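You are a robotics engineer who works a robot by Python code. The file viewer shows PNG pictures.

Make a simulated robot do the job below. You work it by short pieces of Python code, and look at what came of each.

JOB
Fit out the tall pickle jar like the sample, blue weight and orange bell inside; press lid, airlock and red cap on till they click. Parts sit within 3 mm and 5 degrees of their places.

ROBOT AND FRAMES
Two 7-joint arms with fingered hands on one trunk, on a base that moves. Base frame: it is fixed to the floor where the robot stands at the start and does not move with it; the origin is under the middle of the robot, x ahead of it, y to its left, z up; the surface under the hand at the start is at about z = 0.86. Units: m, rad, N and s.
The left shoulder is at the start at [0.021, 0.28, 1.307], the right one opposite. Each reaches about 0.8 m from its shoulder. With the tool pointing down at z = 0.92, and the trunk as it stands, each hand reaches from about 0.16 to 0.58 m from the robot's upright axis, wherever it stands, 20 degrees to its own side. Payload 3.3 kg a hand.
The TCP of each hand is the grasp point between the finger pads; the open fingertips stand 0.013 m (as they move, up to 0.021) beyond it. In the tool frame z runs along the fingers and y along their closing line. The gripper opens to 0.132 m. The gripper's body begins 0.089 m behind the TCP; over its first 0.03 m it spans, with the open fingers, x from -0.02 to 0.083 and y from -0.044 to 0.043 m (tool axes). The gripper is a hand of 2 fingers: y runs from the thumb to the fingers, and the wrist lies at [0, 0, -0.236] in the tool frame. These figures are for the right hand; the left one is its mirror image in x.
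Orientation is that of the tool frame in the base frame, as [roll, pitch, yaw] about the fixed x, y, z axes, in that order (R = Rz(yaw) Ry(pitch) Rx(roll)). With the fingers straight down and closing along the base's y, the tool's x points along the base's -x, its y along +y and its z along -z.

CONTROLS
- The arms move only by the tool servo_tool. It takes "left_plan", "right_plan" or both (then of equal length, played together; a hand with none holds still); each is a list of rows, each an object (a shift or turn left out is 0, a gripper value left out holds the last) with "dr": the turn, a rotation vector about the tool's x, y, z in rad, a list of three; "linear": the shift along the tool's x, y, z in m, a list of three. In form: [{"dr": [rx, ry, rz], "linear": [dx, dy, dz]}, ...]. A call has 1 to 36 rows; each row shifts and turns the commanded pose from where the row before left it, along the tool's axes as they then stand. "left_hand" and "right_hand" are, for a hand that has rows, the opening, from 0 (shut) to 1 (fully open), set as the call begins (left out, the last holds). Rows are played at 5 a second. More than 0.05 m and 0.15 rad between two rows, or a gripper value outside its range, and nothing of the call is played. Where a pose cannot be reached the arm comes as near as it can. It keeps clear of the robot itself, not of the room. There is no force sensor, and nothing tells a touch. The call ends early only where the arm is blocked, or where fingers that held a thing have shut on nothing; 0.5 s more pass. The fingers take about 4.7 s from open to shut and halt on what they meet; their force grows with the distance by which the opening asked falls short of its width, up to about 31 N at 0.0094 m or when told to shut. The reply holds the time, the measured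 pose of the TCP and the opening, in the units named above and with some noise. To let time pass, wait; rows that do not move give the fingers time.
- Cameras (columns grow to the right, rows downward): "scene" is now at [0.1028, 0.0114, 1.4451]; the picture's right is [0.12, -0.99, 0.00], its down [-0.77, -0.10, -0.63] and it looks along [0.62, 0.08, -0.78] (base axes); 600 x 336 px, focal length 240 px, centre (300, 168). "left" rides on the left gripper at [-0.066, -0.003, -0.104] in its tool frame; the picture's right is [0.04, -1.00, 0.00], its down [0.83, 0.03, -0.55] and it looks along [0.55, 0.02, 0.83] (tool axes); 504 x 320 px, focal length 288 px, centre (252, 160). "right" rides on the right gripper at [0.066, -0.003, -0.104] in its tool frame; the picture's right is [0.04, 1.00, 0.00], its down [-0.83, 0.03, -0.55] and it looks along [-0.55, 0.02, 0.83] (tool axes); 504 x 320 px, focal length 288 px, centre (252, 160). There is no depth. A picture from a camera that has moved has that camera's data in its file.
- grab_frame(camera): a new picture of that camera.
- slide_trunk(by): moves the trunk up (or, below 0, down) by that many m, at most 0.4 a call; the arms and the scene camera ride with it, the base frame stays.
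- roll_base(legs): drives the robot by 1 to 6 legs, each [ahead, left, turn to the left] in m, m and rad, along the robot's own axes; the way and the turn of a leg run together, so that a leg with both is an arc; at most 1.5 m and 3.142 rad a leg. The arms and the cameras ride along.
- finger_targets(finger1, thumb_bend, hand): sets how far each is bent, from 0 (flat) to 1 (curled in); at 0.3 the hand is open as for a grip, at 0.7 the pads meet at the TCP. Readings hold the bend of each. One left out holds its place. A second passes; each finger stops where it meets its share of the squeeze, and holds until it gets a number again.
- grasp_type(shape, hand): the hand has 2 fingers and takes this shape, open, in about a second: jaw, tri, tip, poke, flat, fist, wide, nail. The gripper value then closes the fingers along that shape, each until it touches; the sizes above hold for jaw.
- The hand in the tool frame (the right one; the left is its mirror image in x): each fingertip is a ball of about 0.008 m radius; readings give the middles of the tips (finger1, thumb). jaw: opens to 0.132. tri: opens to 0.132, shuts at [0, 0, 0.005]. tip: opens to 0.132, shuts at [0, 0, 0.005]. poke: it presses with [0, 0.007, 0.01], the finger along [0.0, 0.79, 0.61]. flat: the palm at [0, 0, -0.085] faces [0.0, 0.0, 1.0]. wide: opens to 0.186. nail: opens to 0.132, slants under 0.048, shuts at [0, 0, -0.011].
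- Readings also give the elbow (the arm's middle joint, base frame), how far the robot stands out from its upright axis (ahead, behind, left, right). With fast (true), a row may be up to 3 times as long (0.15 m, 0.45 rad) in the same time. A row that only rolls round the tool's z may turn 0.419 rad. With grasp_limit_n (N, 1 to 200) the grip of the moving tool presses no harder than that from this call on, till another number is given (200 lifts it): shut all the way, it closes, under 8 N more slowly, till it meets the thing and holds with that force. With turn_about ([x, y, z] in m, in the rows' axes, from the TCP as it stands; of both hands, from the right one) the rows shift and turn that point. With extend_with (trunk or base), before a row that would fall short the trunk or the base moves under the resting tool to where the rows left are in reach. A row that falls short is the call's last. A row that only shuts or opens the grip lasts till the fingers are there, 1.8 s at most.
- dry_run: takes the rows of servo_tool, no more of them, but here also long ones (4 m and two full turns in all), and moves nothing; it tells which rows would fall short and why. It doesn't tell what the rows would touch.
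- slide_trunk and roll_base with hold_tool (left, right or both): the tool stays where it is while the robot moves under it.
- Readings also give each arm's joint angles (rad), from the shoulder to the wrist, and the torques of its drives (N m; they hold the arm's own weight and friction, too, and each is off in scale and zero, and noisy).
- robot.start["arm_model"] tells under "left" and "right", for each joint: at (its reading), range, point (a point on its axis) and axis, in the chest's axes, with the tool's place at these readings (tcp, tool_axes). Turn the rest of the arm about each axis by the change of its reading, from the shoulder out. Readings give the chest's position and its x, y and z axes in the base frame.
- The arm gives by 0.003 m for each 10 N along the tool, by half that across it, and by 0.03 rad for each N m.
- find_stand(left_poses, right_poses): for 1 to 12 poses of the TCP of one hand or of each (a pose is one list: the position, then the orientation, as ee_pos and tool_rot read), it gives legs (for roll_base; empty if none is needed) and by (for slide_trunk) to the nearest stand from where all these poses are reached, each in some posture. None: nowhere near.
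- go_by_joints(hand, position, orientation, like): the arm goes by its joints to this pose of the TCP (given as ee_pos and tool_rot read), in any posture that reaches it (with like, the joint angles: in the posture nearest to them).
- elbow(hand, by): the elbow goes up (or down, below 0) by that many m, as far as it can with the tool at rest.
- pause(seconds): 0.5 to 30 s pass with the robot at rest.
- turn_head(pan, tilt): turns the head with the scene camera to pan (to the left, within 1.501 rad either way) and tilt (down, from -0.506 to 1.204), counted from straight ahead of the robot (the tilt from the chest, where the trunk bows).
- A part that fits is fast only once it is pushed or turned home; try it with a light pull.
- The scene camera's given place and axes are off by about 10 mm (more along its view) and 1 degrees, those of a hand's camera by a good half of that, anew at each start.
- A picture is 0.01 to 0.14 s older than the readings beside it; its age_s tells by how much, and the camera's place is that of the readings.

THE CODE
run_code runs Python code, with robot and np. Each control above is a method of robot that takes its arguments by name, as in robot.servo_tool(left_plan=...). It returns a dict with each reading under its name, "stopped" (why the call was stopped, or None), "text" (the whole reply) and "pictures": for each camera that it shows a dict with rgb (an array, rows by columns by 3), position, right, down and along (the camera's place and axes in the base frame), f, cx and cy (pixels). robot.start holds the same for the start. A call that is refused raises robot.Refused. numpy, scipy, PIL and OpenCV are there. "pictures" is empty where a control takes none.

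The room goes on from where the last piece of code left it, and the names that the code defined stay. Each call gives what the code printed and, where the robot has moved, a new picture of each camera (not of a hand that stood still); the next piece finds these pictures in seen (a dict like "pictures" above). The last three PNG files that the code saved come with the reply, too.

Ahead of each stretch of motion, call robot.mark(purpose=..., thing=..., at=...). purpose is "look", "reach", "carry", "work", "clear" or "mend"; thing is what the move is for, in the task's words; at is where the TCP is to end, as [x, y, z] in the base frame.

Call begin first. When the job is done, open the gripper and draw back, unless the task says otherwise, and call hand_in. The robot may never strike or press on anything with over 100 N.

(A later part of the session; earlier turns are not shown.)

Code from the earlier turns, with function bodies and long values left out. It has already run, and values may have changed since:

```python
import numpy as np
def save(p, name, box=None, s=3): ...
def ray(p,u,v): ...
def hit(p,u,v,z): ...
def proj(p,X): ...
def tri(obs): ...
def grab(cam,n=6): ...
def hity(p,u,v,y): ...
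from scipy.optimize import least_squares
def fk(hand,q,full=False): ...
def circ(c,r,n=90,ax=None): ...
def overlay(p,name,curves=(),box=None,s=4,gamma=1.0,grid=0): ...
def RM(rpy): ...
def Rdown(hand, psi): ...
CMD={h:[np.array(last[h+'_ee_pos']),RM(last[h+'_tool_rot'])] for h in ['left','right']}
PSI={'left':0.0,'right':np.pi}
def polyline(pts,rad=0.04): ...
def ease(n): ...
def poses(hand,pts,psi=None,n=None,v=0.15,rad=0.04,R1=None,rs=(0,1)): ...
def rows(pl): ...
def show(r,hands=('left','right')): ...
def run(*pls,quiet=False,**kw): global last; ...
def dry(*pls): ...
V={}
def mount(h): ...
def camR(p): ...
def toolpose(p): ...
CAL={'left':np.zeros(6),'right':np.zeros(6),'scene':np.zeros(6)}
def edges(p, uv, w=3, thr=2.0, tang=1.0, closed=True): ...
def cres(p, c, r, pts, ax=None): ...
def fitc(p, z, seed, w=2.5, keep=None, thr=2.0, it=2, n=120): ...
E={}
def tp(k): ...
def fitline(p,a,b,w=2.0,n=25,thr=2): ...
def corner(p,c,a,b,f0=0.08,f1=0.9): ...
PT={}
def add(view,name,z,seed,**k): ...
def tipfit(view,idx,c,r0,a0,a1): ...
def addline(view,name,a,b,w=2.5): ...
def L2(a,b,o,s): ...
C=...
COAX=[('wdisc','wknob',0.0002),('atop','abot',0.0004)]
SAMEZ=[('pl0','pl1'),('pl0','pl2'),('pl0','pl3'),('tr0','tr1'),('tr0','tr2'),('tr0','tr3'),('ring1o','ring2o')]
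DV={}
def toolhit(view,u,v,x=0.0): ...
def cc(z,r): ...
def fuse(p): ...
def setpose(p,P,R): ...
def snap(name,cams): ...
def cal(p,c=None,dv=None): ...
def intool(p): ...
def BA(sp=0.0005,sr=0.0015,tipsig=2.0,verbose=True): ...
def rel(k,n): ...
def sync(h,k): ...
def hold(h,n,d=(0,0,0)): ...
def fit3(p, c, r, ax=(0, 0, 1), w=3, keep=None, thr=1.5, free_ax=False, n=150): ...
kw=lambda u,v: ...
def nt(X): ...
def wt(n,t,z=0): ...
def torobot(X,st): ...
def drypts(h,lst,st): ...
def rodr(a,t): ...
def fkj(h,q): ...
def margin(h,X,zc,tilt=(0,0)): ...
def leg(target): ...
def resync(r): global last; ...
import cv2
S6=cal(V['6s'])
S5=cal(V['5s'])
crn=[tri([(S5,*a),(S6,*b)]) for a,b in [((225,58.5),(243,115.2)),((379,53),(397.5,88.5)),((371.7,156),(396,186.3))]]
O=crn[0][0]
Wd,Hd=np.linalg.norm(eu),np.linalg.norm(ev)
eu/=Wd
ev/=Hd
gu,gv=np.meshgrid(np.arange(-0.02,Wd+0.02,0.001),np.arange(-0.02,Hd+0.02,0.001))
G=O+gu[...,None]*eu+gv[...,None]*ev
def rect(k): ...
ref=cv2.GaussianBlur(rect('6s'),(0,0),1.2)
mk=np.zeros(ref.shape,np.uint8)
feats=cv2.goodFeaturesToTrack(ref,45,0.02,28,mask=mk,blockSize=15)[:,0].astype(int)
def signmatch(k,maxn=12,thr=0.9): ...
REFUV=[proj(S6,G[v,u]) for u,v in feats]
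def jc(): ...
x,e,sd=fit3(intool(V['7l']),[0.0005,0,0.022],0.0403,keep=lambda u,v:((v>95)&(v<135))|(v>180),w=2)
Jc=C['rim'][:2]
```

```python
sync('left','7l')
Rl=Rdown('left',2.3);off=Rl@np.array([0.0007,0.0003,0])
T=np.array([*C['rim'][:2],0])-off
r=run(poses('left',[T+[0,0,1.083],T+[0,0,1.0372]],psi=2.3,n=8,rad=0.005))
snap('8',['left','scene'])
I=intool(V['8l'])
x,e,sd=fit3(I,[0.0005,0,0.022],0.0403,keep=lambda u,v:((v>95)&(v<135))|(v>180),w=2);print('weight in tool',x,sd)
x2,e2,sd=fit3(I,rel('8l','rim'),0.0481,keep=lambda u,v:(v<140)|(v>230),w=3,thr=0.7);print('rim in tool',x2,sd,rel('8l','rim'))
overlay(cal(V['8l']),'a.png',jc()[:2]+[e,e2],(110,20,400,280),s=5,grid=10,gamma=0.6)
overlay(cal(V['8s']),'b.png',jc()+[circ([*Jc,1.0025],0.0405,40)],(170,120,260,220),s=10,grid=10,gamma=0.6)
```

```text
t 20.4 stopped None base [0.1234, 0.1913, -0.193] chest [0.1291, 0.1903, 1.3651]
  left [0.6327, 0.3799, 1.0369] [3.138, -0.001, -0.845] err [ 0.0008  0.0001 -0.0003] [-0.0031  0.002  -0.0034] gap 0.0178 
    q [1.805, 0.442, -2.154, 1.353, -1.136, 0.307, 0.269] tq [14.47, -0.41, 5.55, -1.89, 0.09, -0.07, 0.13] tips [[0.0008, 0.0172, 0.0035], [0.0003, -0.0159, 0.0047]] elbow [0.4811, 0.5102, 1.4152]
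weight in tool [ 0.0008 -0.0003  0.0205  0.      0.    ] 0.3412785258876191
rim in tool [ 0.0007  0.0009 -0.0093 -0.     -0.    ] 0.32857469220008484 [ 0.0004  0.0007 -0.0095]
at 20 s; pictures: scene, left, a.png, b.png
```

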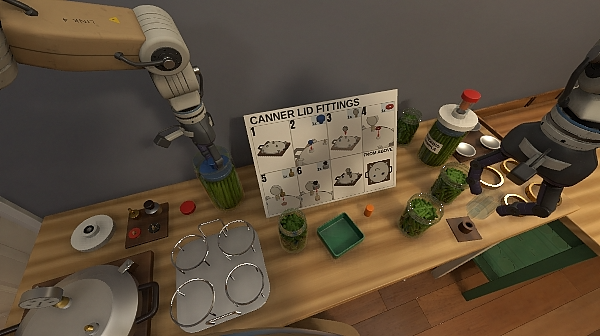

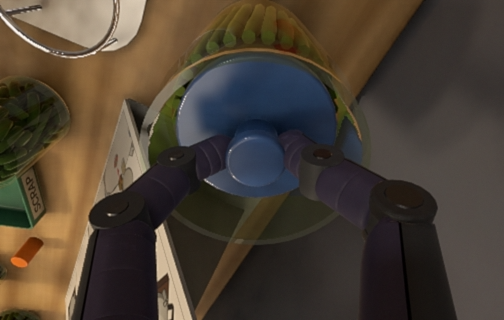

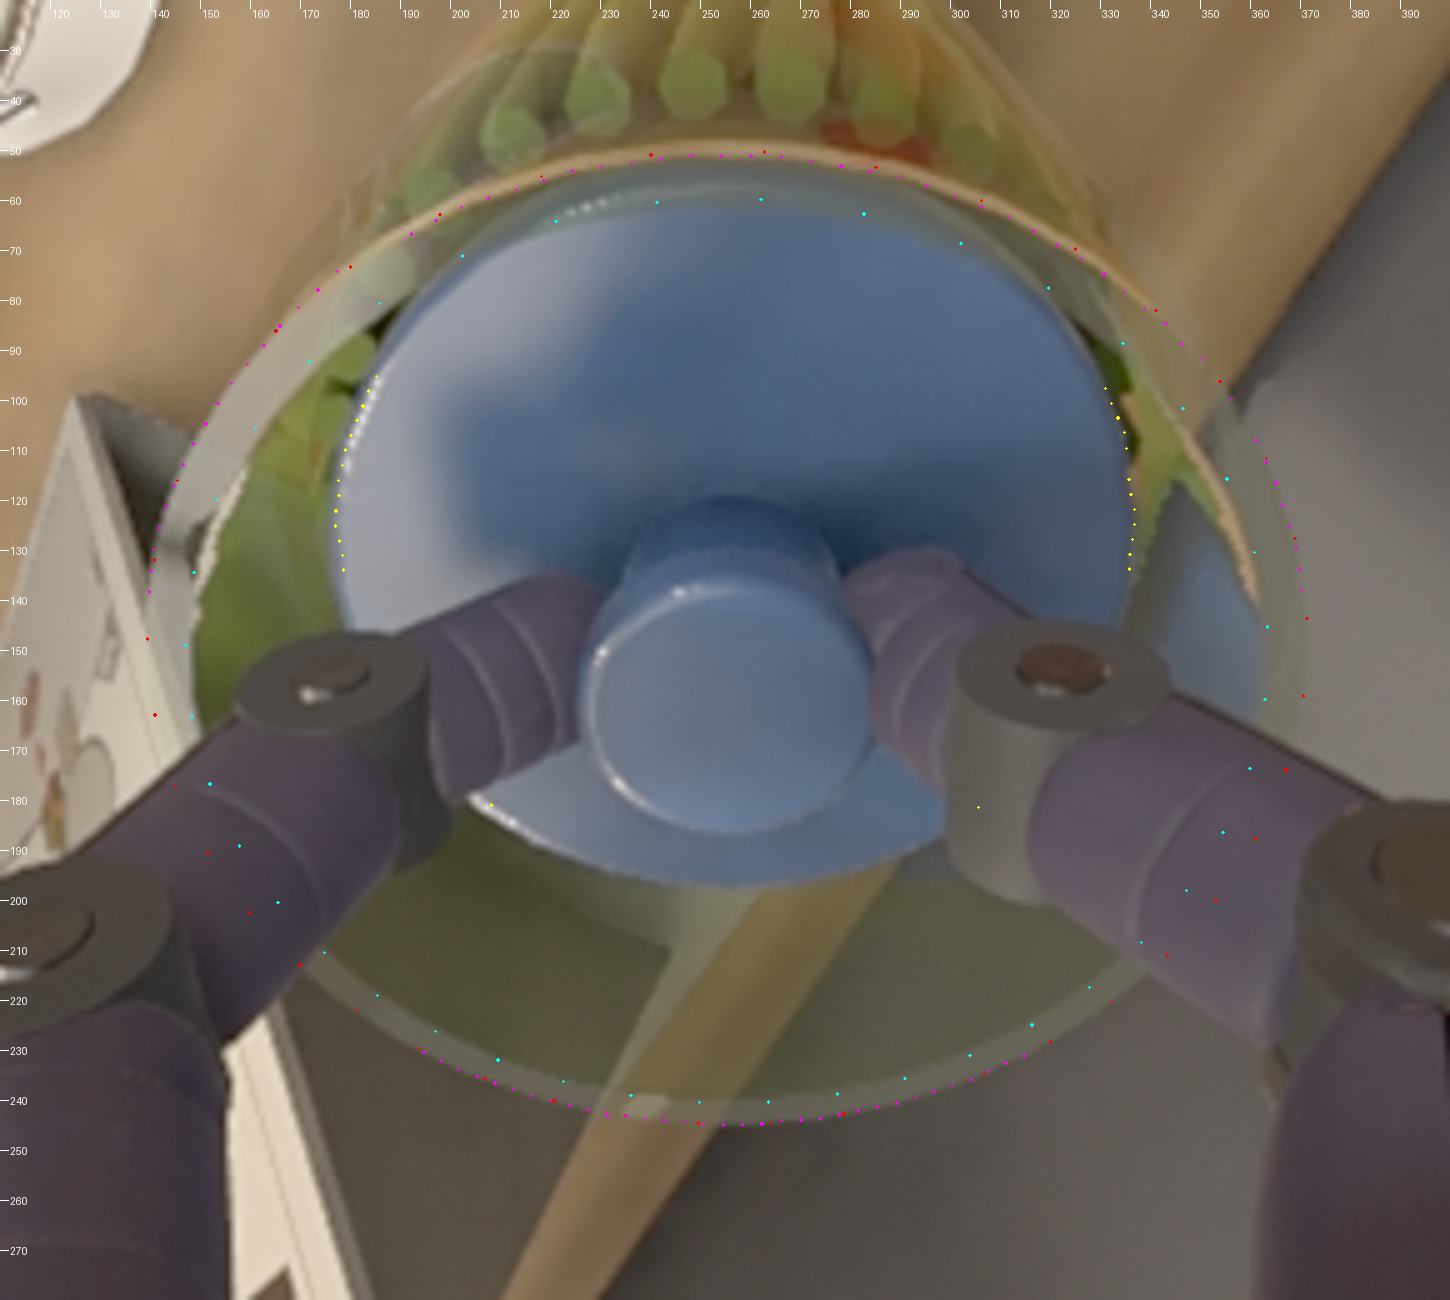

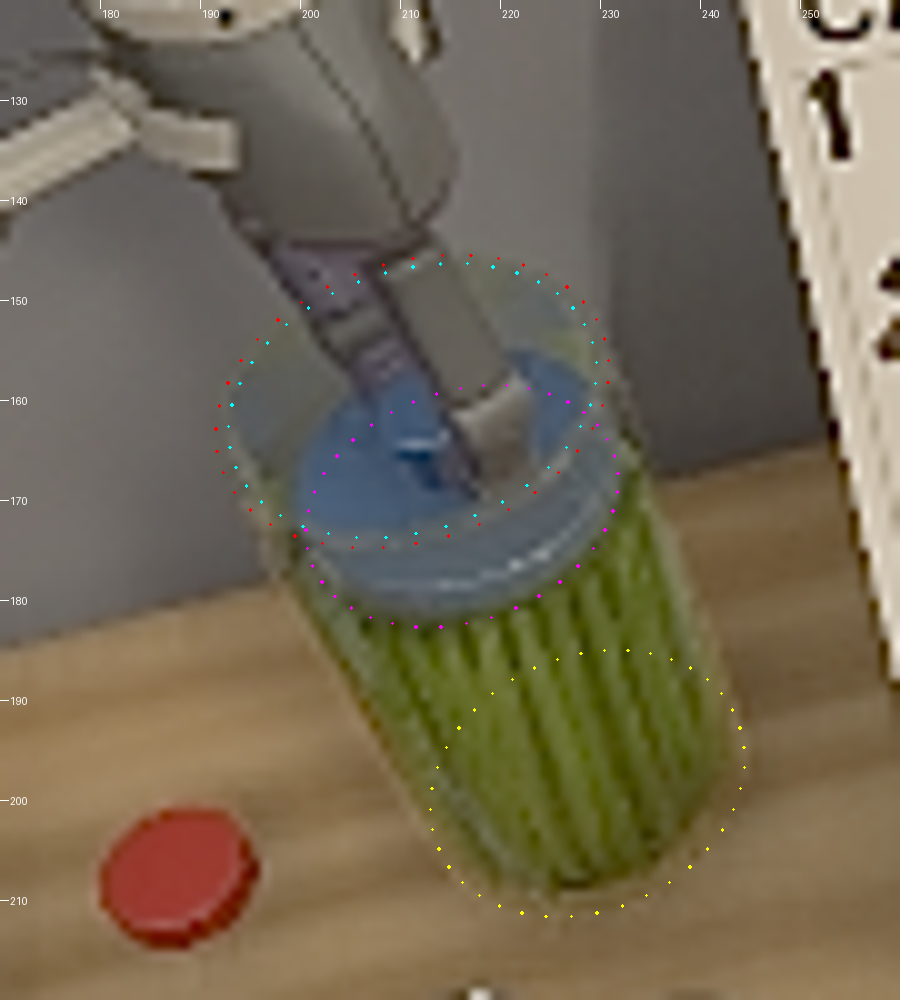

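```python
E['8l','rim']=e2
robot.mark(purpose='clear',thing='blue weight',at=[0.632,0.380,1.085])
p0=CMD['left'][0];Rl=CMD['left'][1]
pl=dict(hand='left',psi=PSI['left'],poses=[(p0+[0,0,dz],Rl) for dz in [0,0,0.0005,0.003,0.008,0.017,0.03,0.042,0.048]])
r=run(pl,left_hand=0.245)
snap('9',['left','scene'])
I=intool(V['9l'])
x,e,sd=fit3(I,rel('9l','rim')+[0,-0.001,0.031],0.0403,keep=lambda u,v:((v>35)&(v<122))|((u>235)&(u<275)),w=3);print('weight in tool',x,sd)
x2,e2,sd=fit3(I,rel('9l','rim'),0.0481,keep=lambda u,v:(v<135)|(v>182),w=3,thr=0.7);print('rim in tool',x2,sd,rel('9l','rim'))
overlay(cal(V['9l']),'a.png',[e,e2],(130,0,380,220),s=5,grid=10,gamma=0.6)
overlay(cal(V['9s']),'b.png',jc()+[circ([*Jc,1.005],0.0405,40)],(170,120,260,220),s=10,grid=10,gamma=0.6)
```

```text
t 23.5 stopped None base [0.1234, 0.1913, -0.193] chest [0.1289, 0.1902, 1.3651]
  left [0.6344, 0.3799, 1.085] [3.138, -0.002, -0.845] err [ 0.0025  0.0001 -0.0002] [-0.0039  0.0014 -0.0034] gap 0.031 
    q [1.906, 0.452, -2.124, 1.377, -1.225, 0.37, 0.258] tq [13.06, -1.51, 4.76, -2.21, 0.0, 0.12, 0.14] tips [[0.0007, 0.0244, 0.0045], [-0.0001, -0.0238, 0.0043]] elbow [0.4766, 0.5133, 1.4414]
weight in tool [-0.001  -0.0001  0.0678  0.     -0.    ] 0.4688420147387776
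rim in tool [ 0.0006  0.0013  0.0395 -0.     -0.    ] 0.373967258904901 [-0.0009  0.0019  0.0386]
at 24 s; pictures: scene, left, a.png, b.png
```

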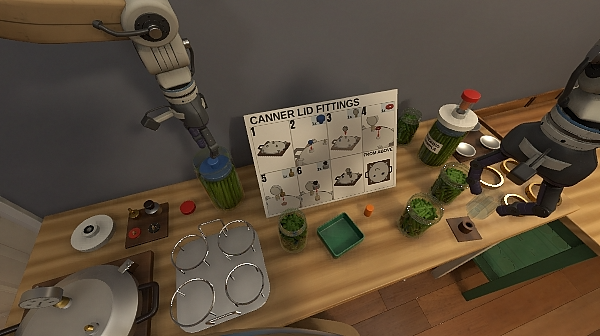

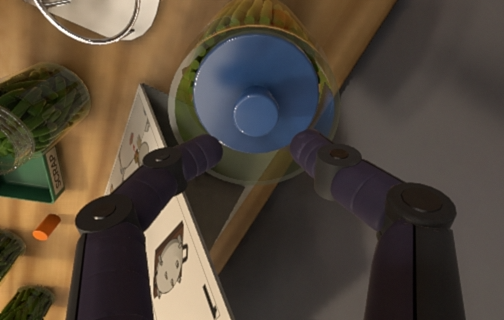

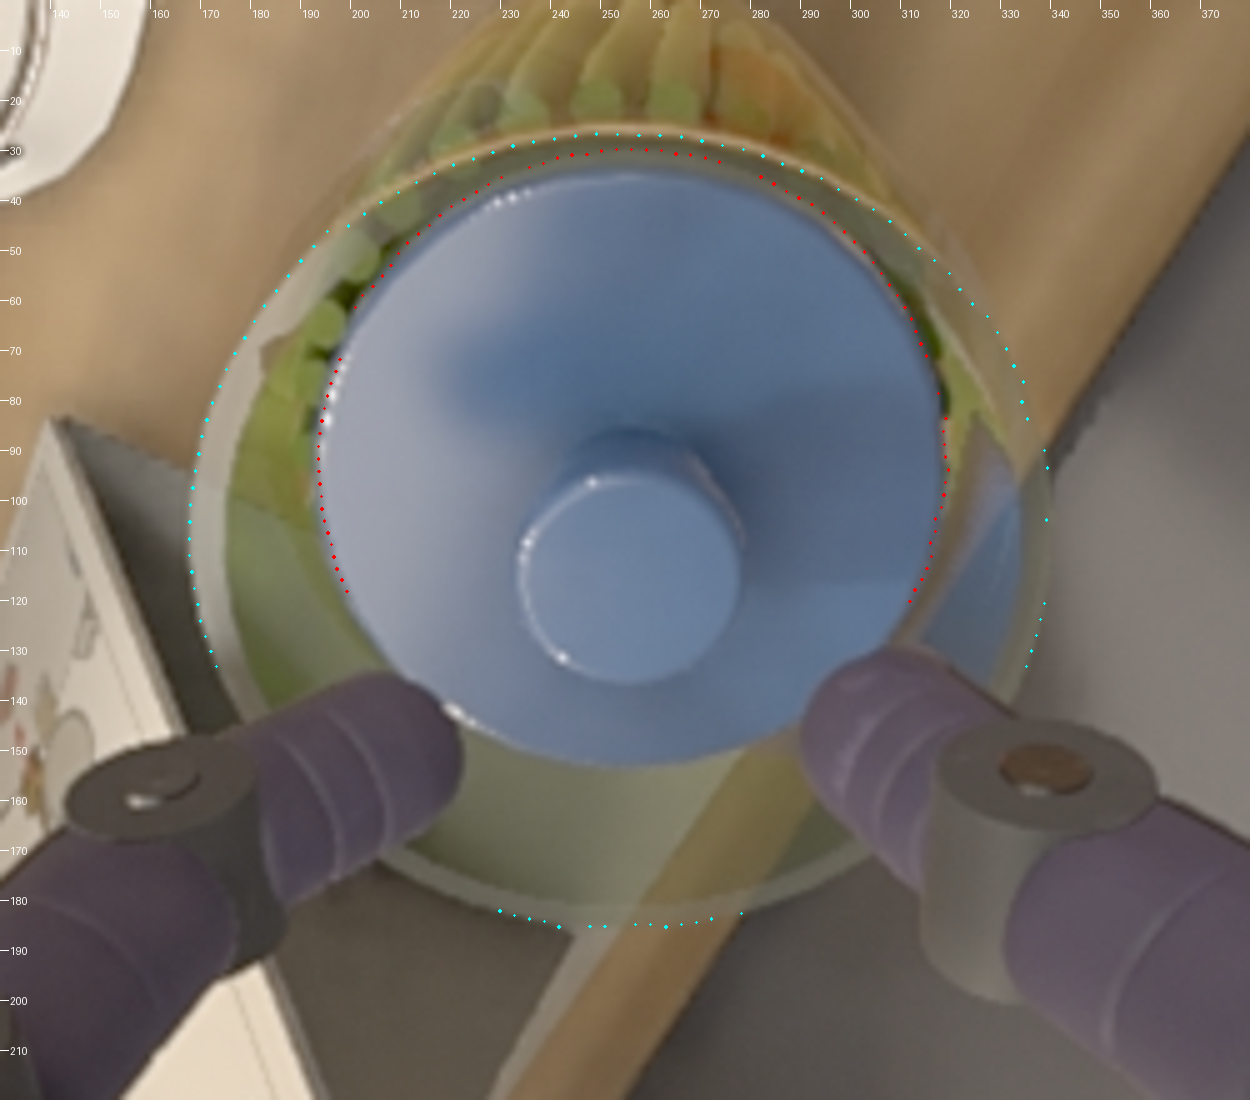

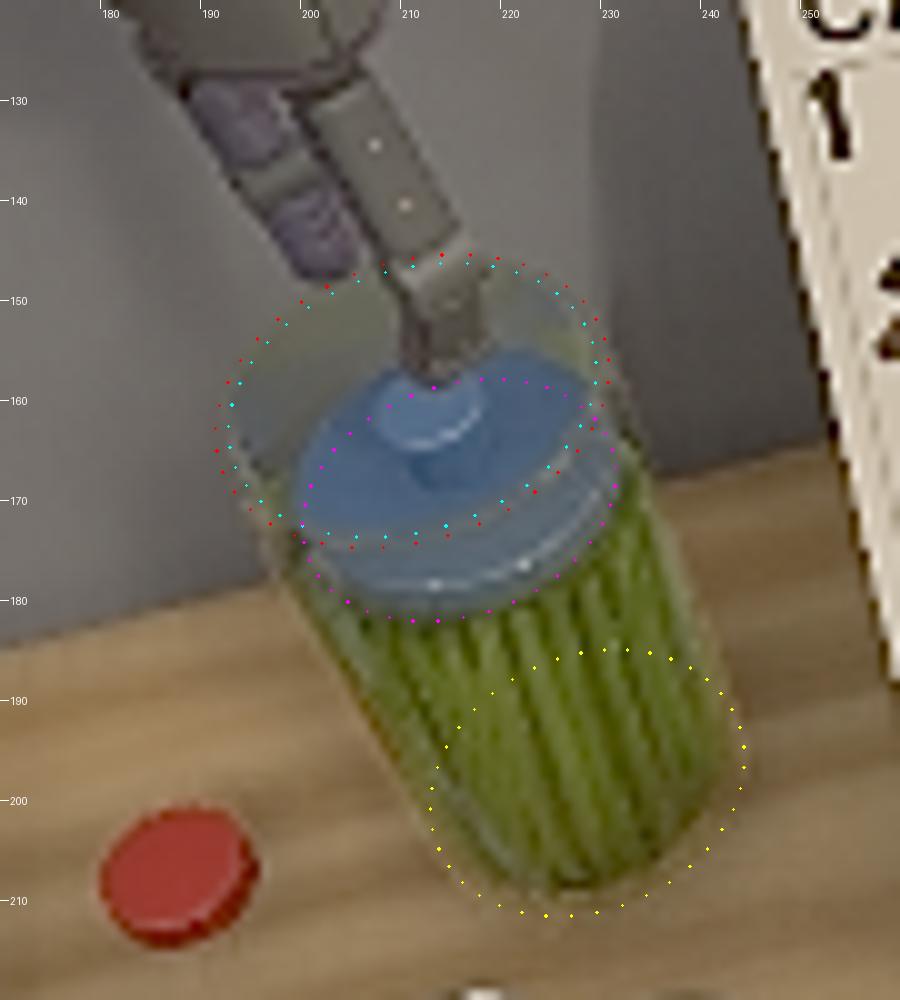

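```python
E['9l','rim']=e2
add('9l','wdisc2',1.016,[(193.5,92),(319.5,92),(256,153),(256,33.5)],w=1.5,keep=lambda u,v:((v>75)&(v<122))|((u>235)&(u<275)&(v>100)))
add('9l','wknob2',1.039,[(233.5,115),(278,115),(256,136.5),(256,94)],w=1.2,thr=0.8)
add('8l','wdisc2',1.016,[(177,123),(336.5,123),(256,197),(256,55)],w=1.5,keep=lambda u,v:((v>100)&(v<140))|(v>187))
add('8l','wknob2',1.039,[(227,161),(285,161),(256,186.5),(256,136)],w=1.2,thr=0.8)
add('9s','wdisc2',1.016,[*Jc,0.0403],w=1.0,thr=1,keep=lambda u,v:((u<205)&(v<169))|((u>220)&(v<159)))
add('9s','rim',1.0465,[*Jc,0.0481],w=0.9,thr=0.7,keep=lambda u,v:((u<198)&(v<163))|((u>219)&(v<156)))
C['wdisc2']=[*Jc,1.016,0.04];C['wknob2']=[*Jc,1.039,0.0128];COAX.append(('wdisc2','wknob2',0.0002))
BA(verbose=False)
for n in ['rim','wdisc2','wknob2','wdisc','wknob','lidtop']: print(n,C[n],rel('9l',n))
print(CAL,{k:v for k,v in DV.items() if k[0] in '789'})
overlay(cal(V['9s']),'b.png',[E['9s','wdisc2'],E['9s','rim'],circ(C['wknob2'][:3],0.0128,30)],(180,135,245,195),s=16,grid=10,gamma=0.6)
S9=cal(V['9s'])
for z in [0.872,0.876,0.88]: print(z,fitc(S9,z,[(69.7,241),(112,224),(80,251),(101,215.3)],w=1.2)[0])
print('gauge top', tri([(cal(V['5s']),31,173),(S9,39,291)]), 'regulator top',tri([(cal(V['5s']),140.6,134),(S9,148.7,204)]))
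```

```text
9l wdisc2 [0.6351 0.3784 0.0407] 45 0.29
9l wknob2 [0.6352 0.3777 0.0132] 120 0.37
8l wdisc2 [0.6339 0.3782 0.0408] 40 0.28
8l wknob2 [0.6341 0.3777 0.0135] 96 0.4
9s wdisc2 [0.6349 0.3781 0.04  ] 31 0.1
9s rim [0.6308 0.377  0.0478] 33 0.26
rim [0.6324 0.3789 1.0466 0.048 ] [0.0003 0.0012 0.0387]
wdisc2 [0.6338 0.3789 1.0175 0.0404] [0.0011 0.0001 0.0678]
wknob2 [0.6336 0.3787 1.0409 0.0132] [0.0012 0.0004 0.0443]
wdisc [0.3749 0.1585 0.8728 0.04  ] [-0.0066  0.3392  0.2142]
wknob [0.3749 0.1583 0.896  0.0128] [-0.0064  0.3395  0.191 ]
lidtop [0.5478 0.7498 0.8673 0.0525] [-0.3335 -0.183   0.2162]
{'left': array([-0.0004, -0.0003, -0.0068,  0.0018, -0.012 ,  0.0012]), 'right': array([ 0.0047, -0.0044,  0.0093, -0.0074, -0.0048, -0.0036]), 'scene': array([-0.0035, -0.0012, -0.0005, -0.0141, -0.0009,  0.0058])} {'7l': array([ 0.0006,  0.0005, -0.0002,  0.0013, -0.0002, -0.0004]), '8l': array([ 0.0004, -0.0001, -0.0001,  0.0003, -0.0002,  0.    ]), '9l': array([-0.0011,  0.0003,  0.0002, -0.0006,  0.0003, -0.    ]), '9s': array([ 0.    ,  0.0002,  0.0001,  0.001 , -0.0005,  0.0007])}
0.872 [0.5453 0.7456 0.0521]
0.876 [0.5433 0.7421 0.0518]
0.88 [0.5413 0.7385 0.0515]
gauge top (array([0.3624, 0.6776, 1.0029]), [array([ 0.6281, -0.2106]), array([-0.7025,  0.5088])]) regulator top (array([0.5945, 0.5855, 0.9168]), [array([ 0.1682, -0.1015]), array([-0.1666,  0.1586])])
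at 24 s; pictures: b.png
```

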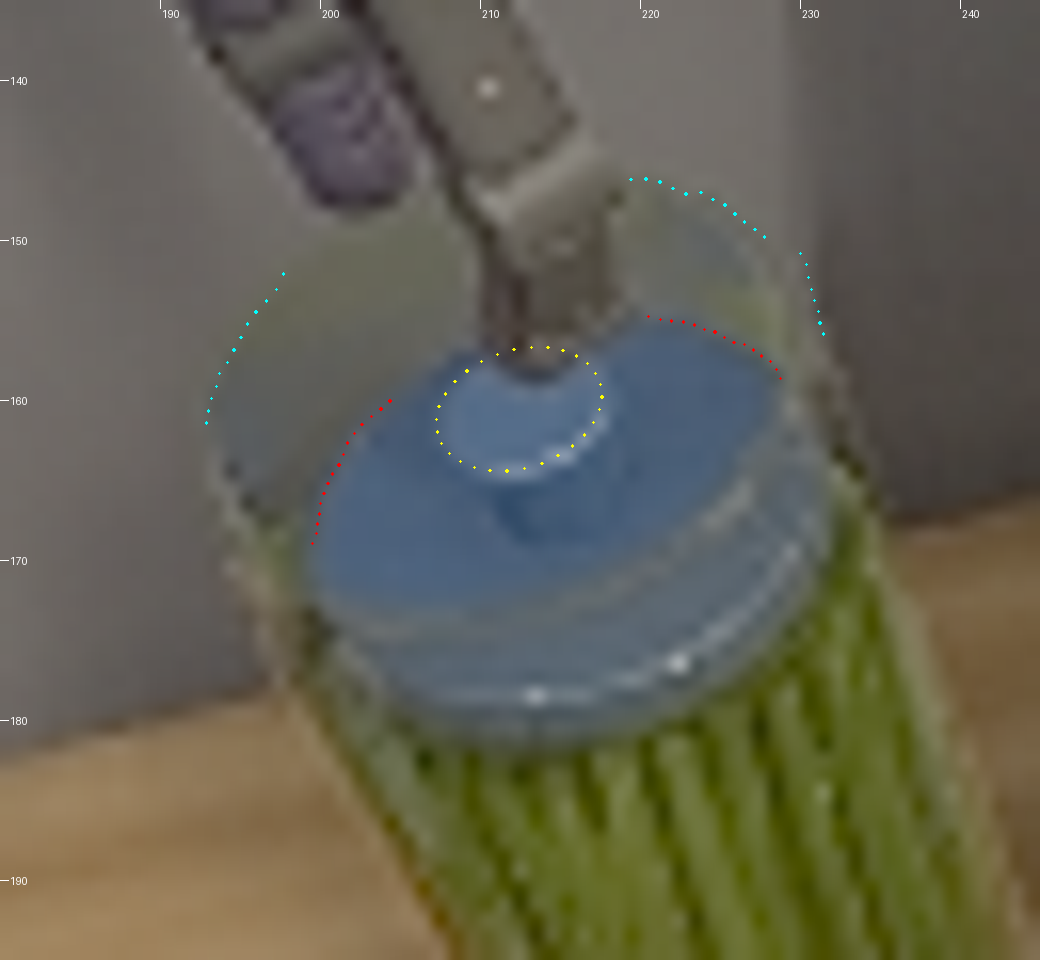

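```python
robot.mark(purpose='reach',thing='lid',at=[0.542,0.741,0.891])
sync('left','9l')
pl=poses('left',[[0.615,0.48,1.085],[0.545,0.73,0.99],[0.542,0.741,0.94]],psi=2.3,v=0.2,rad=0.05)
dry(pl)
r=run(pl,left_hand=0.42)
snap('10',['left','scene'])
overlay(cal(V['10l']),'a.png',[circ([0.542,0.741,0.878],0.052,40)],(130,0,380,220),s=5,grid=10,gamma=0.8)
```

```text
every row is in reach
left fingertips at the last pose, as now bent (base frame): [[0.524, 0.725, 0.936], [0.56, 0.757, 0.936]]
t 27.5 stopped None base [0.1234, 0.1913, -0.193] chest [0.1293, 0.1921, 1.3647]
  left [0.5412, 0.7424, 0.9412] [-3.141, 0.001, -0.844] err [-0.0008  0.0014  0.0012] [ 0.0011  0.0002 -0.0024] gap 0.0551 
    q [1.532, 1.255, -2.136, 1.164, -0.998, 0.213, -0.67] tq [7.89, -0.39, 4.94, -1.59, -0.06, -0.03, 0.19] tips [[0.0004, 0.0358, 0.0049], [0.0004, -0.0359, 0.0057]] elbow [0.3602, 0.7051, 1.3476]
at 28 s; pictures: scene, left, a.png
```

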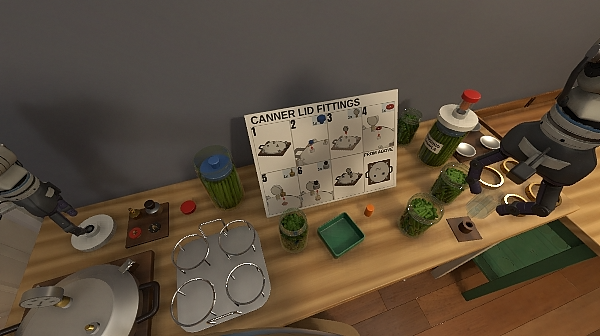

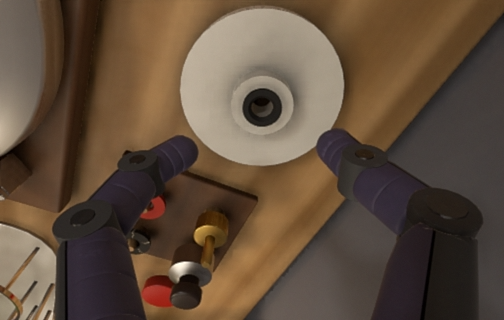

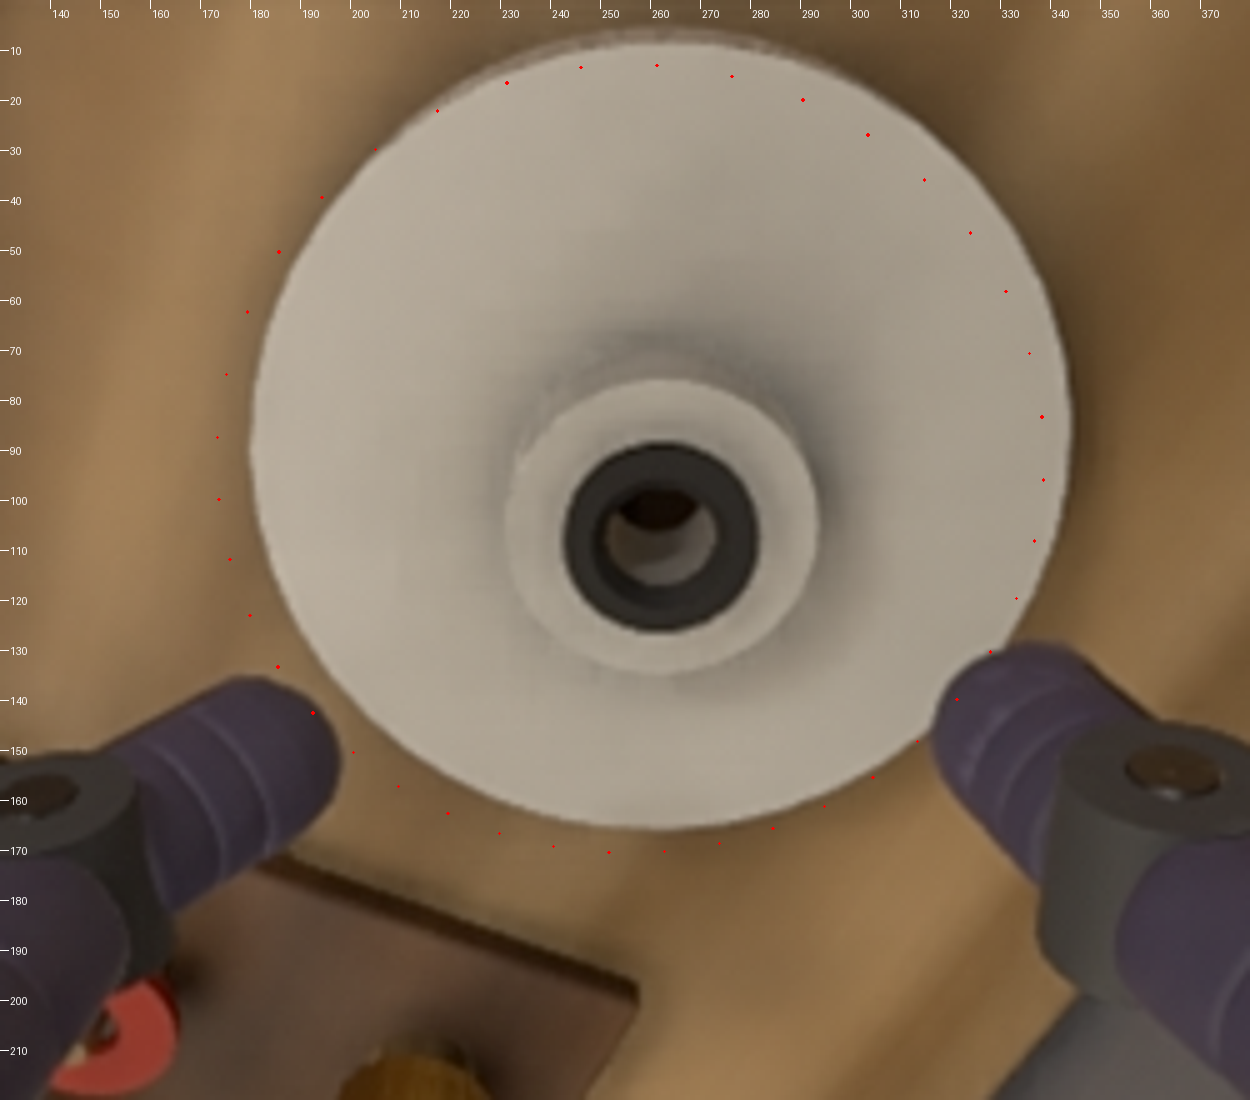

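```python
add('10l','lidtop',0.878,[(180,88),(344,86),(262,166),(262,8.5)],w=1.2,keep=lambda u,v:~((u>310)&(v>125)))
x=add('10l','boss',0.892,[(231,105),(294,104),(262,135),(262,76)],w=1.2,thr=0.6);C['boss']=[x[0],x[1],0.892,x[2]]
x=add('10l','grom',0.894,[(242.5,107),(282,107),(262,126.5),(262,88)],w=1.2);C['grom']=[x[0],x[1],0.894,x[2]]
COAX+= [('lidtop','boss',0.0001),('lidtop','grom',0.0001)]
add('9s','grom',0.894,[(83.5,231),(93.7,227),(90,225.3),(87,233)],w=0.9)
for k,sd_ in [('10l',[(142,290),(158,275),(160,307),(148,279)]),('10s',[(180,208.5),(195.3,205),(189,200.5),(186,213)]),('5s',[(168,145.7),(181,142.5),(176,139.7),(173,148.7)]),('6l',[(311,1),(343,1),(327,11),(317,7.5)])]:
    kp={'10l':lambda u,v:(u<168)&(v>290),'10s':lambda u,v:v<208,'5s':lambda u,v:v<145,'6l':None}[k]
    x=add(k,'captop',0.873,sd_,w=1.2,keep=kp)
C['captop']=[x[0],x[1],0.873,x[2]]
BA(verbose=False)
for n in ['lidtop','boss','grom','captop','rim']: print(n,C[n],rel('10l',n))
print(CAL,DV['10l'])
p=cal(V['10l'],dv=DV['10l'])
overlay(p,'a.png',[circ(C[n][:3],C[n][3],50) for n in ['lidtop','boss','grom','captop']]+[circ([*C['lidtop'][:2],0.862],C['lidtop'][3]),circ([*C['lidtop'][:3]],C['boss'][3],40)],(130,0,380,320),s=4,grid=10,gamma=0.8)
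```

```text
10l lidtop [0.5428 0.7458 0.0509] 111 0.16
10l boss [0.5424 0.7464 0.0184] 120 0.15
10l grom [0.5423 0.7464 0.0117] 120 0.29
9s grom [0.5413 0.7384 0.0121] 120 0.21
10l captop [0.606  0.496  0.0134] 51 0.39
10s captop [0.6028 0.4964 0.022 ] 65 0.29
5s captop [0.6031 0.4965 0.0197] 28 0.29
6l captop [0.6033 0.4981 0.0218] 36 0.15
lidtop [0.544  0.7439 0.8731 0.0524] [ 0.0003 -0.0038  0.0679]
boss [0.544  0.7439 0.8857 0.0192] [ 0.0003 -0.0038  0.0553]
grom [0.544  0.7439 0.8878 0.0122] [ 0.0002 -0.0038  0.0532]
captop [0.6074 0.4952 0.871  0.0184] [0.2287 0.1132 0.0701]
rim [0.6331 0.3786 1.0457 0.0484] [ 0.3331  0.1712 -0.1046]
{'left': array([-0.    , -0.0006, -0.0071, -0.0003, -0.0147,  0.007 ]), 'right': array([ 0.0047, -0.0045,  0.0093, -0.0076, -0.0053, -0.004 ]), 'scene': array([-0.0021, -0.0016, -0.0005, -0.0149, -0.0015,  0.0056])} [-0.0004 -0.0005  0.     -0.0007 -0.0002 -0.0044]
at 28 s; pictures: a.png
```

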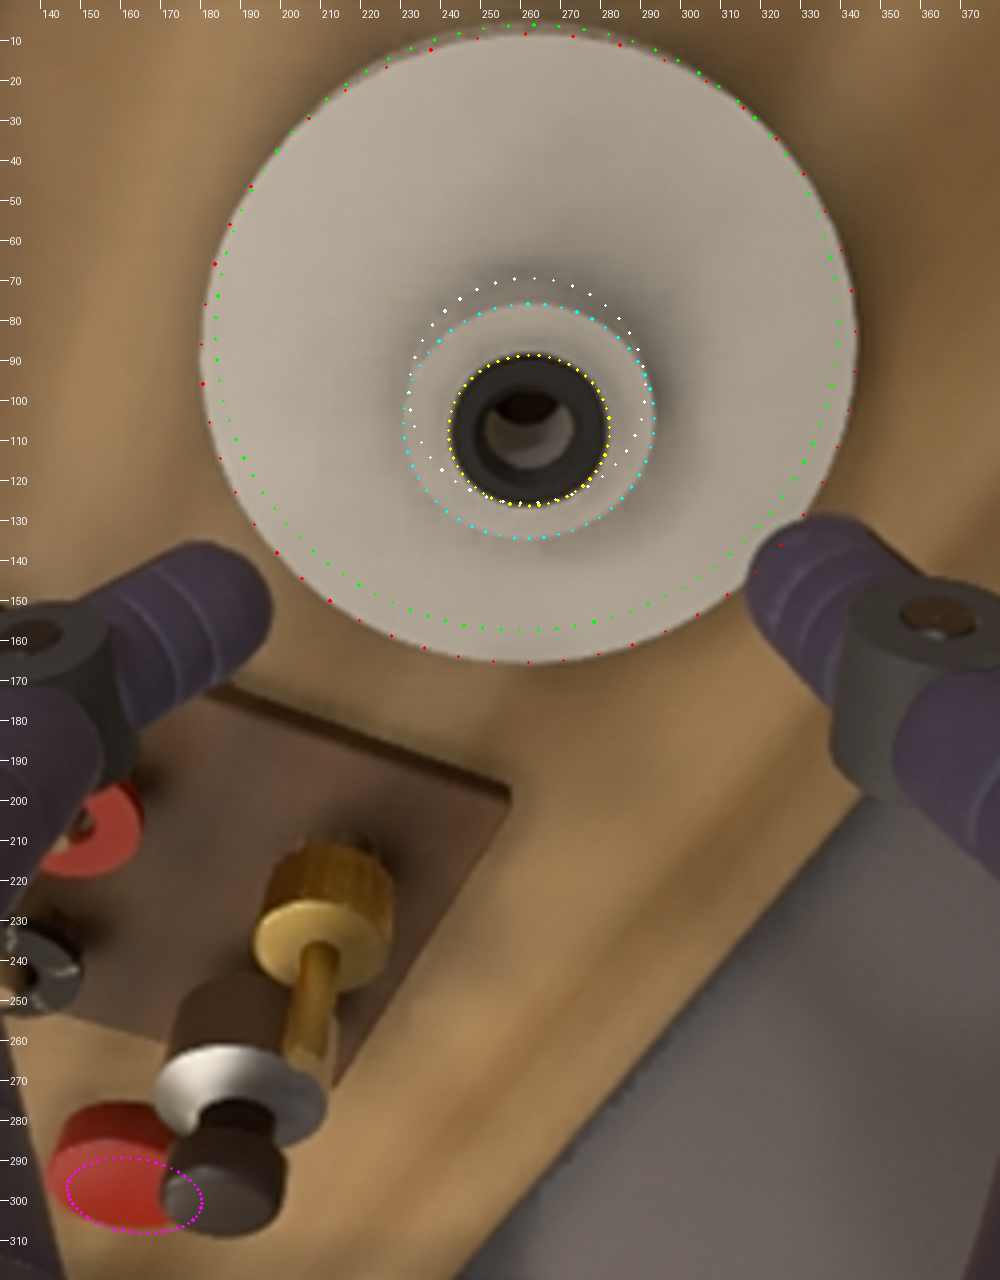

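```python
add('10l','captop',0.874,[0.6031,0.497,0.0218],w=2.5,keep=lambda u,v:(u<167))
add('5s','captop',0.874,[0.6031,0.4965,0.0218],w=0.8,keep=lambda u,v:v<145)
C['captop']=[0.603,0.497,0.874,0.0218]
BA(verbose=False)
for n in ['lidtop','boss','grom','captop','rim']: print(n,C[n],rel('10l',n))
print(CAL,DV['10l'])
sync('left','10l')
T=np.array([*C['boss'][:2],0])
r=run(poses('left',[T+[0,0,0.915],T+[0,0,0.894]],psi=2.3,n=6),left_hand=0.38)
snap('11',['left','scene'])
p=cal(V['11l'])
overlay(p,'a.png',[circ(C[n][:3],C[n][3],50) for n in ['lidtop','boss','grom']],(130,10,380,230),s=5,grid=10,gamma=0.8)
```

```text
10l captop [0.6121 0.5026 0.0302] 35 0.49
5s captop [0.6009 0.4978 0.022 ] 31 0.26
lidtop [0.5433 0.7453 0.8736 0.052 ] [-0.0004 -0.0038  0.0668]
boss [0.5433 0.7452 0.8867 0.0189] [-0.0005 -0.0039  0.0537]
grom [0.5433 0.7453 0.8888 0.0121] [-0.0005 -0.0039  0.0516]
captop [0.6029 0.5002 0.8703 0.0242] [0.2234 0.1124 0.068 ]
rim [0.6326 0.3788 1.0466 0.048 ] [ 0.3331  0.1691 -0.1093]
{'left': array([-0.    ,  0.0001, -0.0068,  0.0044, -0.0141,  0.0049]), 'right': array([ 0.0046, -0.0044,  0.0093, -0.0067, -0.0046, -0.0044]), 'scene': array([-0.0016, -0.0021, -0.001 , -0.0154, -0.0037,  0.0063])} [-0.0005 -0.0002 -0.0006  0.0074  0.0022 -0.0104]
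t 29.1 stopped None base [0.1234, 0.1913, -0.193] chest [0.1296, 0.1921, 1.3647]
  left [0.5459, 0.7436, 0.8942] [3.138, -0.006, -0.826] err [ 0.0026 -0.0016  0.0002] [-0.0069 -0.0014  0.0156] gap 0.0505 
    q [1.335, 1.148, -2.131, 0.997, -0.833, 0.309, -0.635] tq [8.06, 3.24, 3.77, -1.76, 0.04, -0.06, 0.19] tips [[0.0, 0.0332, 0.0047], [0.0003, -0.0334, 0.0048]] elbow [0.3798, 0.685, 1.3202]
at 29 s; pictures: scene, left, a.png
```

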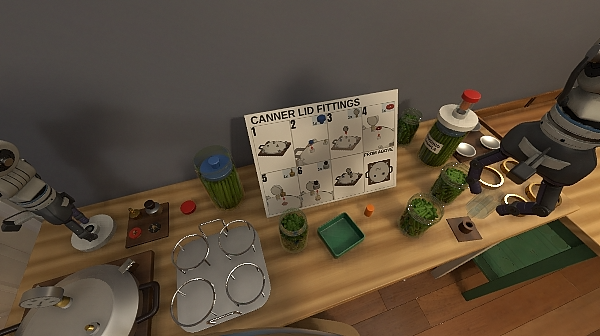

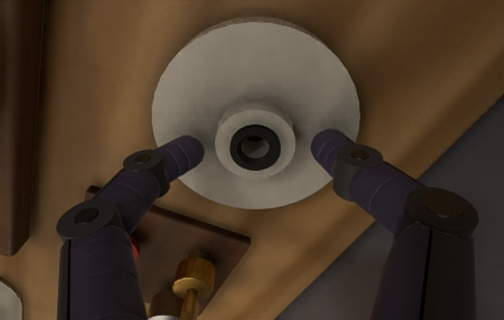

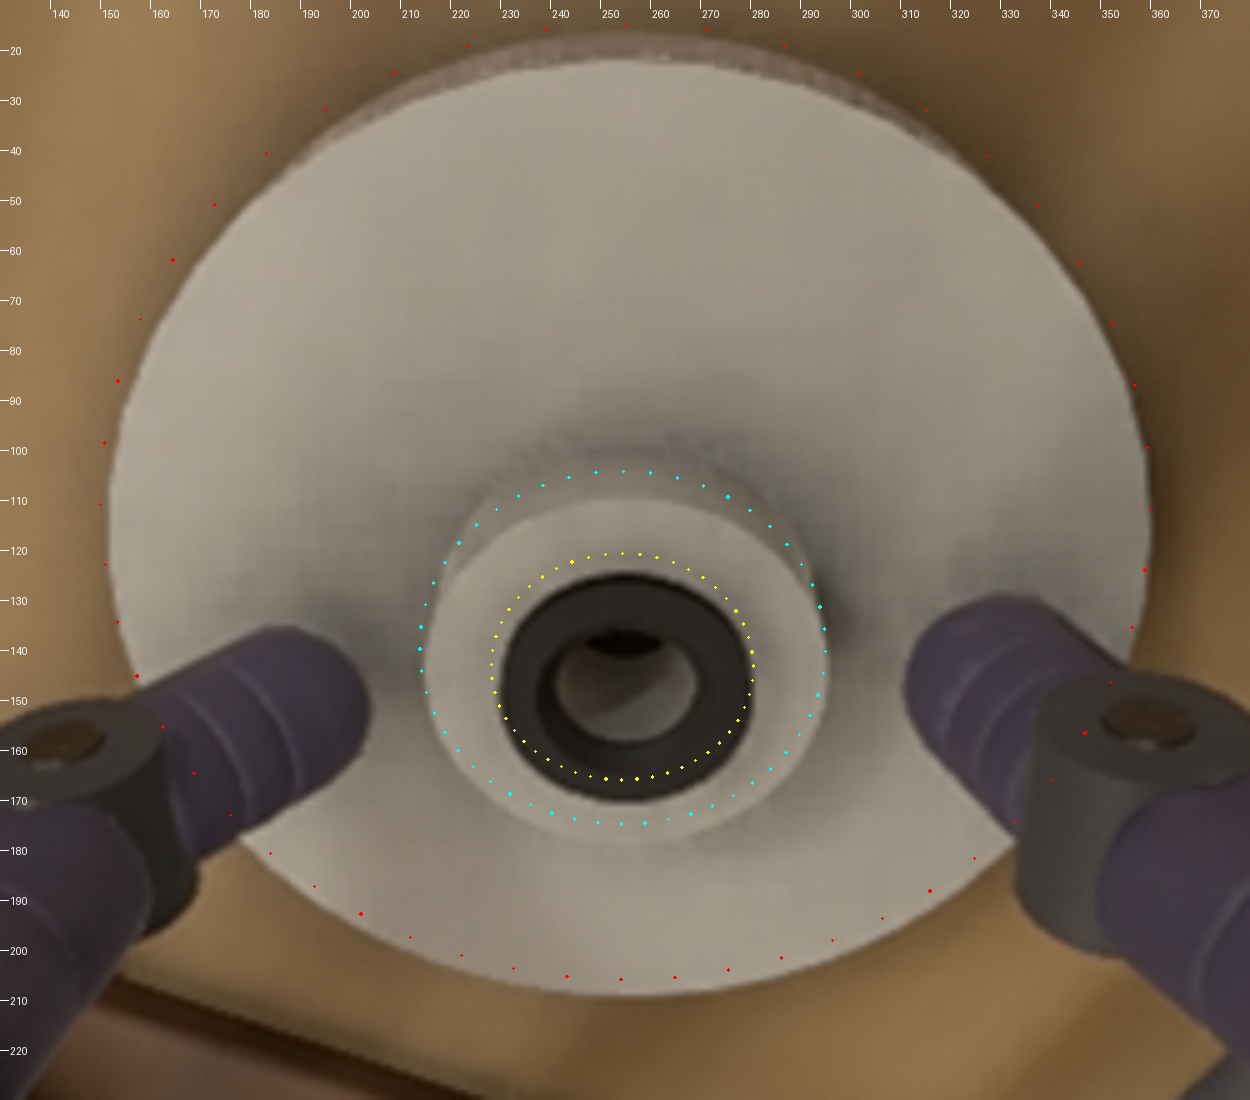

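```python
E.pop(('10l','captop'))
klid=lambda u,v:(v<138)|(v>185)
add('11l','lidtop',0.876,[(151.7,116),(360.3,116),(256,209),(255,22)],w=1.2,keep=klid)
add('11l','boss',0.889,[(215,146),(296,144),(255,179),(255,109.5)],w=1.2,thr=0.6)
add('11l','grom',0.891,[(230,148),(281,147),(255,170.3),(255,125)],w=1.2,keep=lambda u,v:v>143)
E['10l','grom']=E['10l','grom'][E['10l','grom'][:,1]>103]
C['captop']=[0.603,0.497,0.874,0.0218];DV.pop('10l')
BA(verbose=False)
for n in ['lidtop','boss','grom','captop','rim']: print(n,C[n],rel('11l',n))
print(CAL,DV['10l'],DV['11l'])
p=cal(V['11l'],dv=DV['11l'])
overlay(p,'a.png',[circ(C[n][:3],C[n][3],50) for n in ['lidtop','boss','grom']]+[circ([*C['lidtop'][:2],0.862],C['lidtop'][3]),circ([*C['lidtop'][:3]],C['boss'][3],40)],(130,10,380,230),s=5,grid=10,gamma=0.8)
```

```text
11l lidtop [0.5445 0.7444 0.0511] 96 0.2
11l boss [0.5443 0.7446 0.0186] 118 0.17
11l grom [0.5447 0.7443 0.0117] 72 0.07
lidtop [0.5448 0.7438 0.8732 0.0522] [0.0001 0.0005 0.0209]
boss [0.5448 0.7438 0.8858 0.0191] [0.0002 0.0006 0.0082]
grom [0.5448 0.7438 0.8888 0.0119] [0.0002 0.0006 0.0052]
captop [0.6023 0.498  0.8725 0.0226] [0.2198 0.1248 0.0232]
rim [0.6324 0.3788 1.0466 0.048 ] [ 0.3287  0.1841 -0.1502]
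{'left': array([-0.0005, -0.0003, -0.0068,  0.0016, -0.0118,  0.001 ]), 'right': array([ 0.0047, -0.0044,  0.0093, -0.0074, -0.0047, -0.0033]), 'scene': array([-0.0039, -0.0001, -0.0003, -0.0124, -0.0007,  0.0061])} [ 0.0007 -0.0007 -0.0002 -0.0001 -0.0003 -0.    ] [-0.0006  0.0007  0.     -0.0002 -0.0001 -0.    ]
at 29 s; pictures: a.png
```

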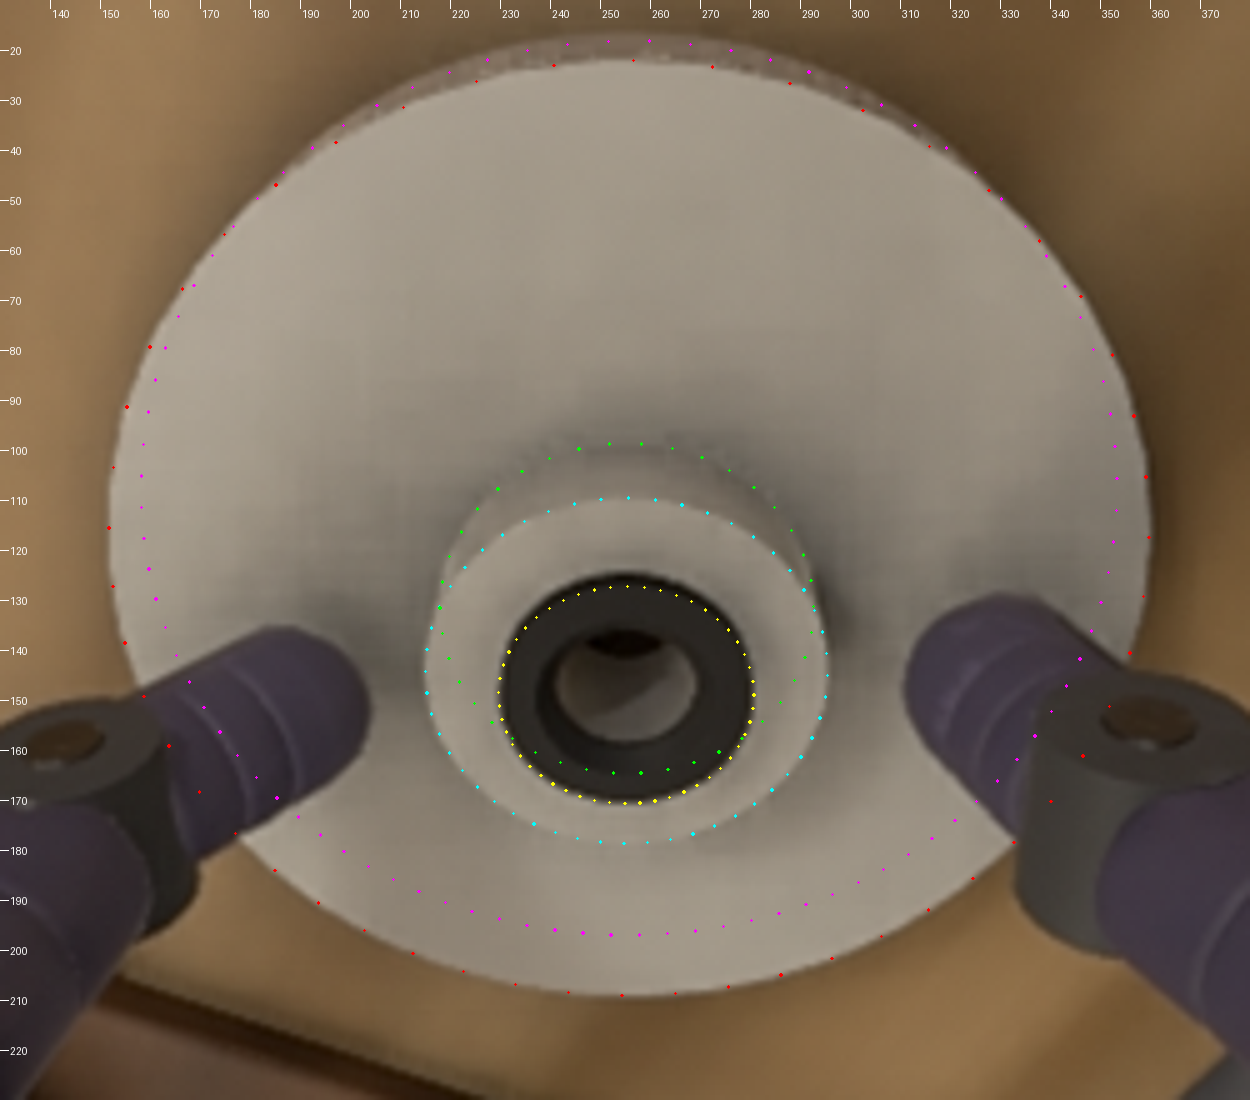

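```python
sync('left','11l')
T=np.array([*C['boss'][:2],0.8871])
r=run(poses('left',[T],psi=2.3,n=2),quiet=True)
snap('12',['left'])
r=run(hold('left',3),left_hand=0.0,grasp_limit_n=14)
snap('13',['left','scene'])
def lidpose(k,z0=0.014,c0=(0,0),w=4,I=None,keep=None):
    I=intool(V[k]) if I is None else I
    kl=keep or (lambda u,v:(v<140)|((v>192)&(u>190)&(u<315)))
    xa,ea,sa=fit3(I,[*c0,z0],C['lidtop'][3],keep=kl,w=w,free_ax=True,n=200)
    ax=np.array([xa[3],xa[4],1])
    xb,eb,sb=fit3(I,xa[:3]-ax*0.0156,C['grom'][3],ax=ax,keep=lambda u,v:v>proj(I,xa[:3]-ax*0.0156)[1]-4,w=2)
    s=least_squares(lambda y:np.r_[cres(I,y[:3],C['lidtop'][3],ea,[y[3],y[4],1]),cres(I,y[:3]-0.0156*np.array([y[3],y[4],1]),C['grom'][3],eb,[y[3],y[4],1])],xa,loss='soft_l1',f_scale=0.3,x_scale=[1e-3]*3+[1e-2]*2)
    print(k,'lid in tool',s.x,round(s.fun.std(),2),'| rim only',xa,round(sa,2));return s.x,ea,eb
lidpose('11l',0.021);lidpose('12l');x,ea,eb=lidpose('13l')
overlay(V['13l'],'a.png',[ea,eb],(130,10,380,230),s=5,grid=10,gamma=0.8)
```

```text
t 31.7 stopped None base [0.1234, 0.1913, -0.193] chest [0.1282, 0.1898, 1.366]
  left [0.5445, 0.7443, 0.8899] [-3.139, 0.001, -0.839] err [-0.0003  0.0005  0.0028] [ 0.0025 -0.0013  0.0026] gap 0.0355 
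    q [1.316, 1.136, -2.131, 0.988, -0.815, 0.302, -0.637] tq [6.82, 2.27, 2.7, -1.55, -0.13, 0.28, 0.11] tips [[0.0004, 0.0255, 0.0045], [0.0003, -0.0217, 0.0037]] elbow [0.3829, 0.688, 1.3138]
11l lid in tool [ 0.0001  0.0005  0.0208 -0.0062 -0.0027] 0.15 | rim only [ 0.0001  0.0005  0.0207 -0.0077 -0.0037] 0.17
12l lid in tool [ 0.0003 -0.0001  0.0158 -0.0001  0.0014] 0.16 | rim only [ 0.0003 -0.0001  0.0157 -0.0027  0.0016] 0.17
13l lid in tool [ 0.0002  0.0021  0.0154 -0.0007  0.0042] 0.15 | rim only [ 0.0002  0.0021  0.0153 -0.0027  0.0042] 0.17
at 32 s; pictures: scene, left, a.png
```

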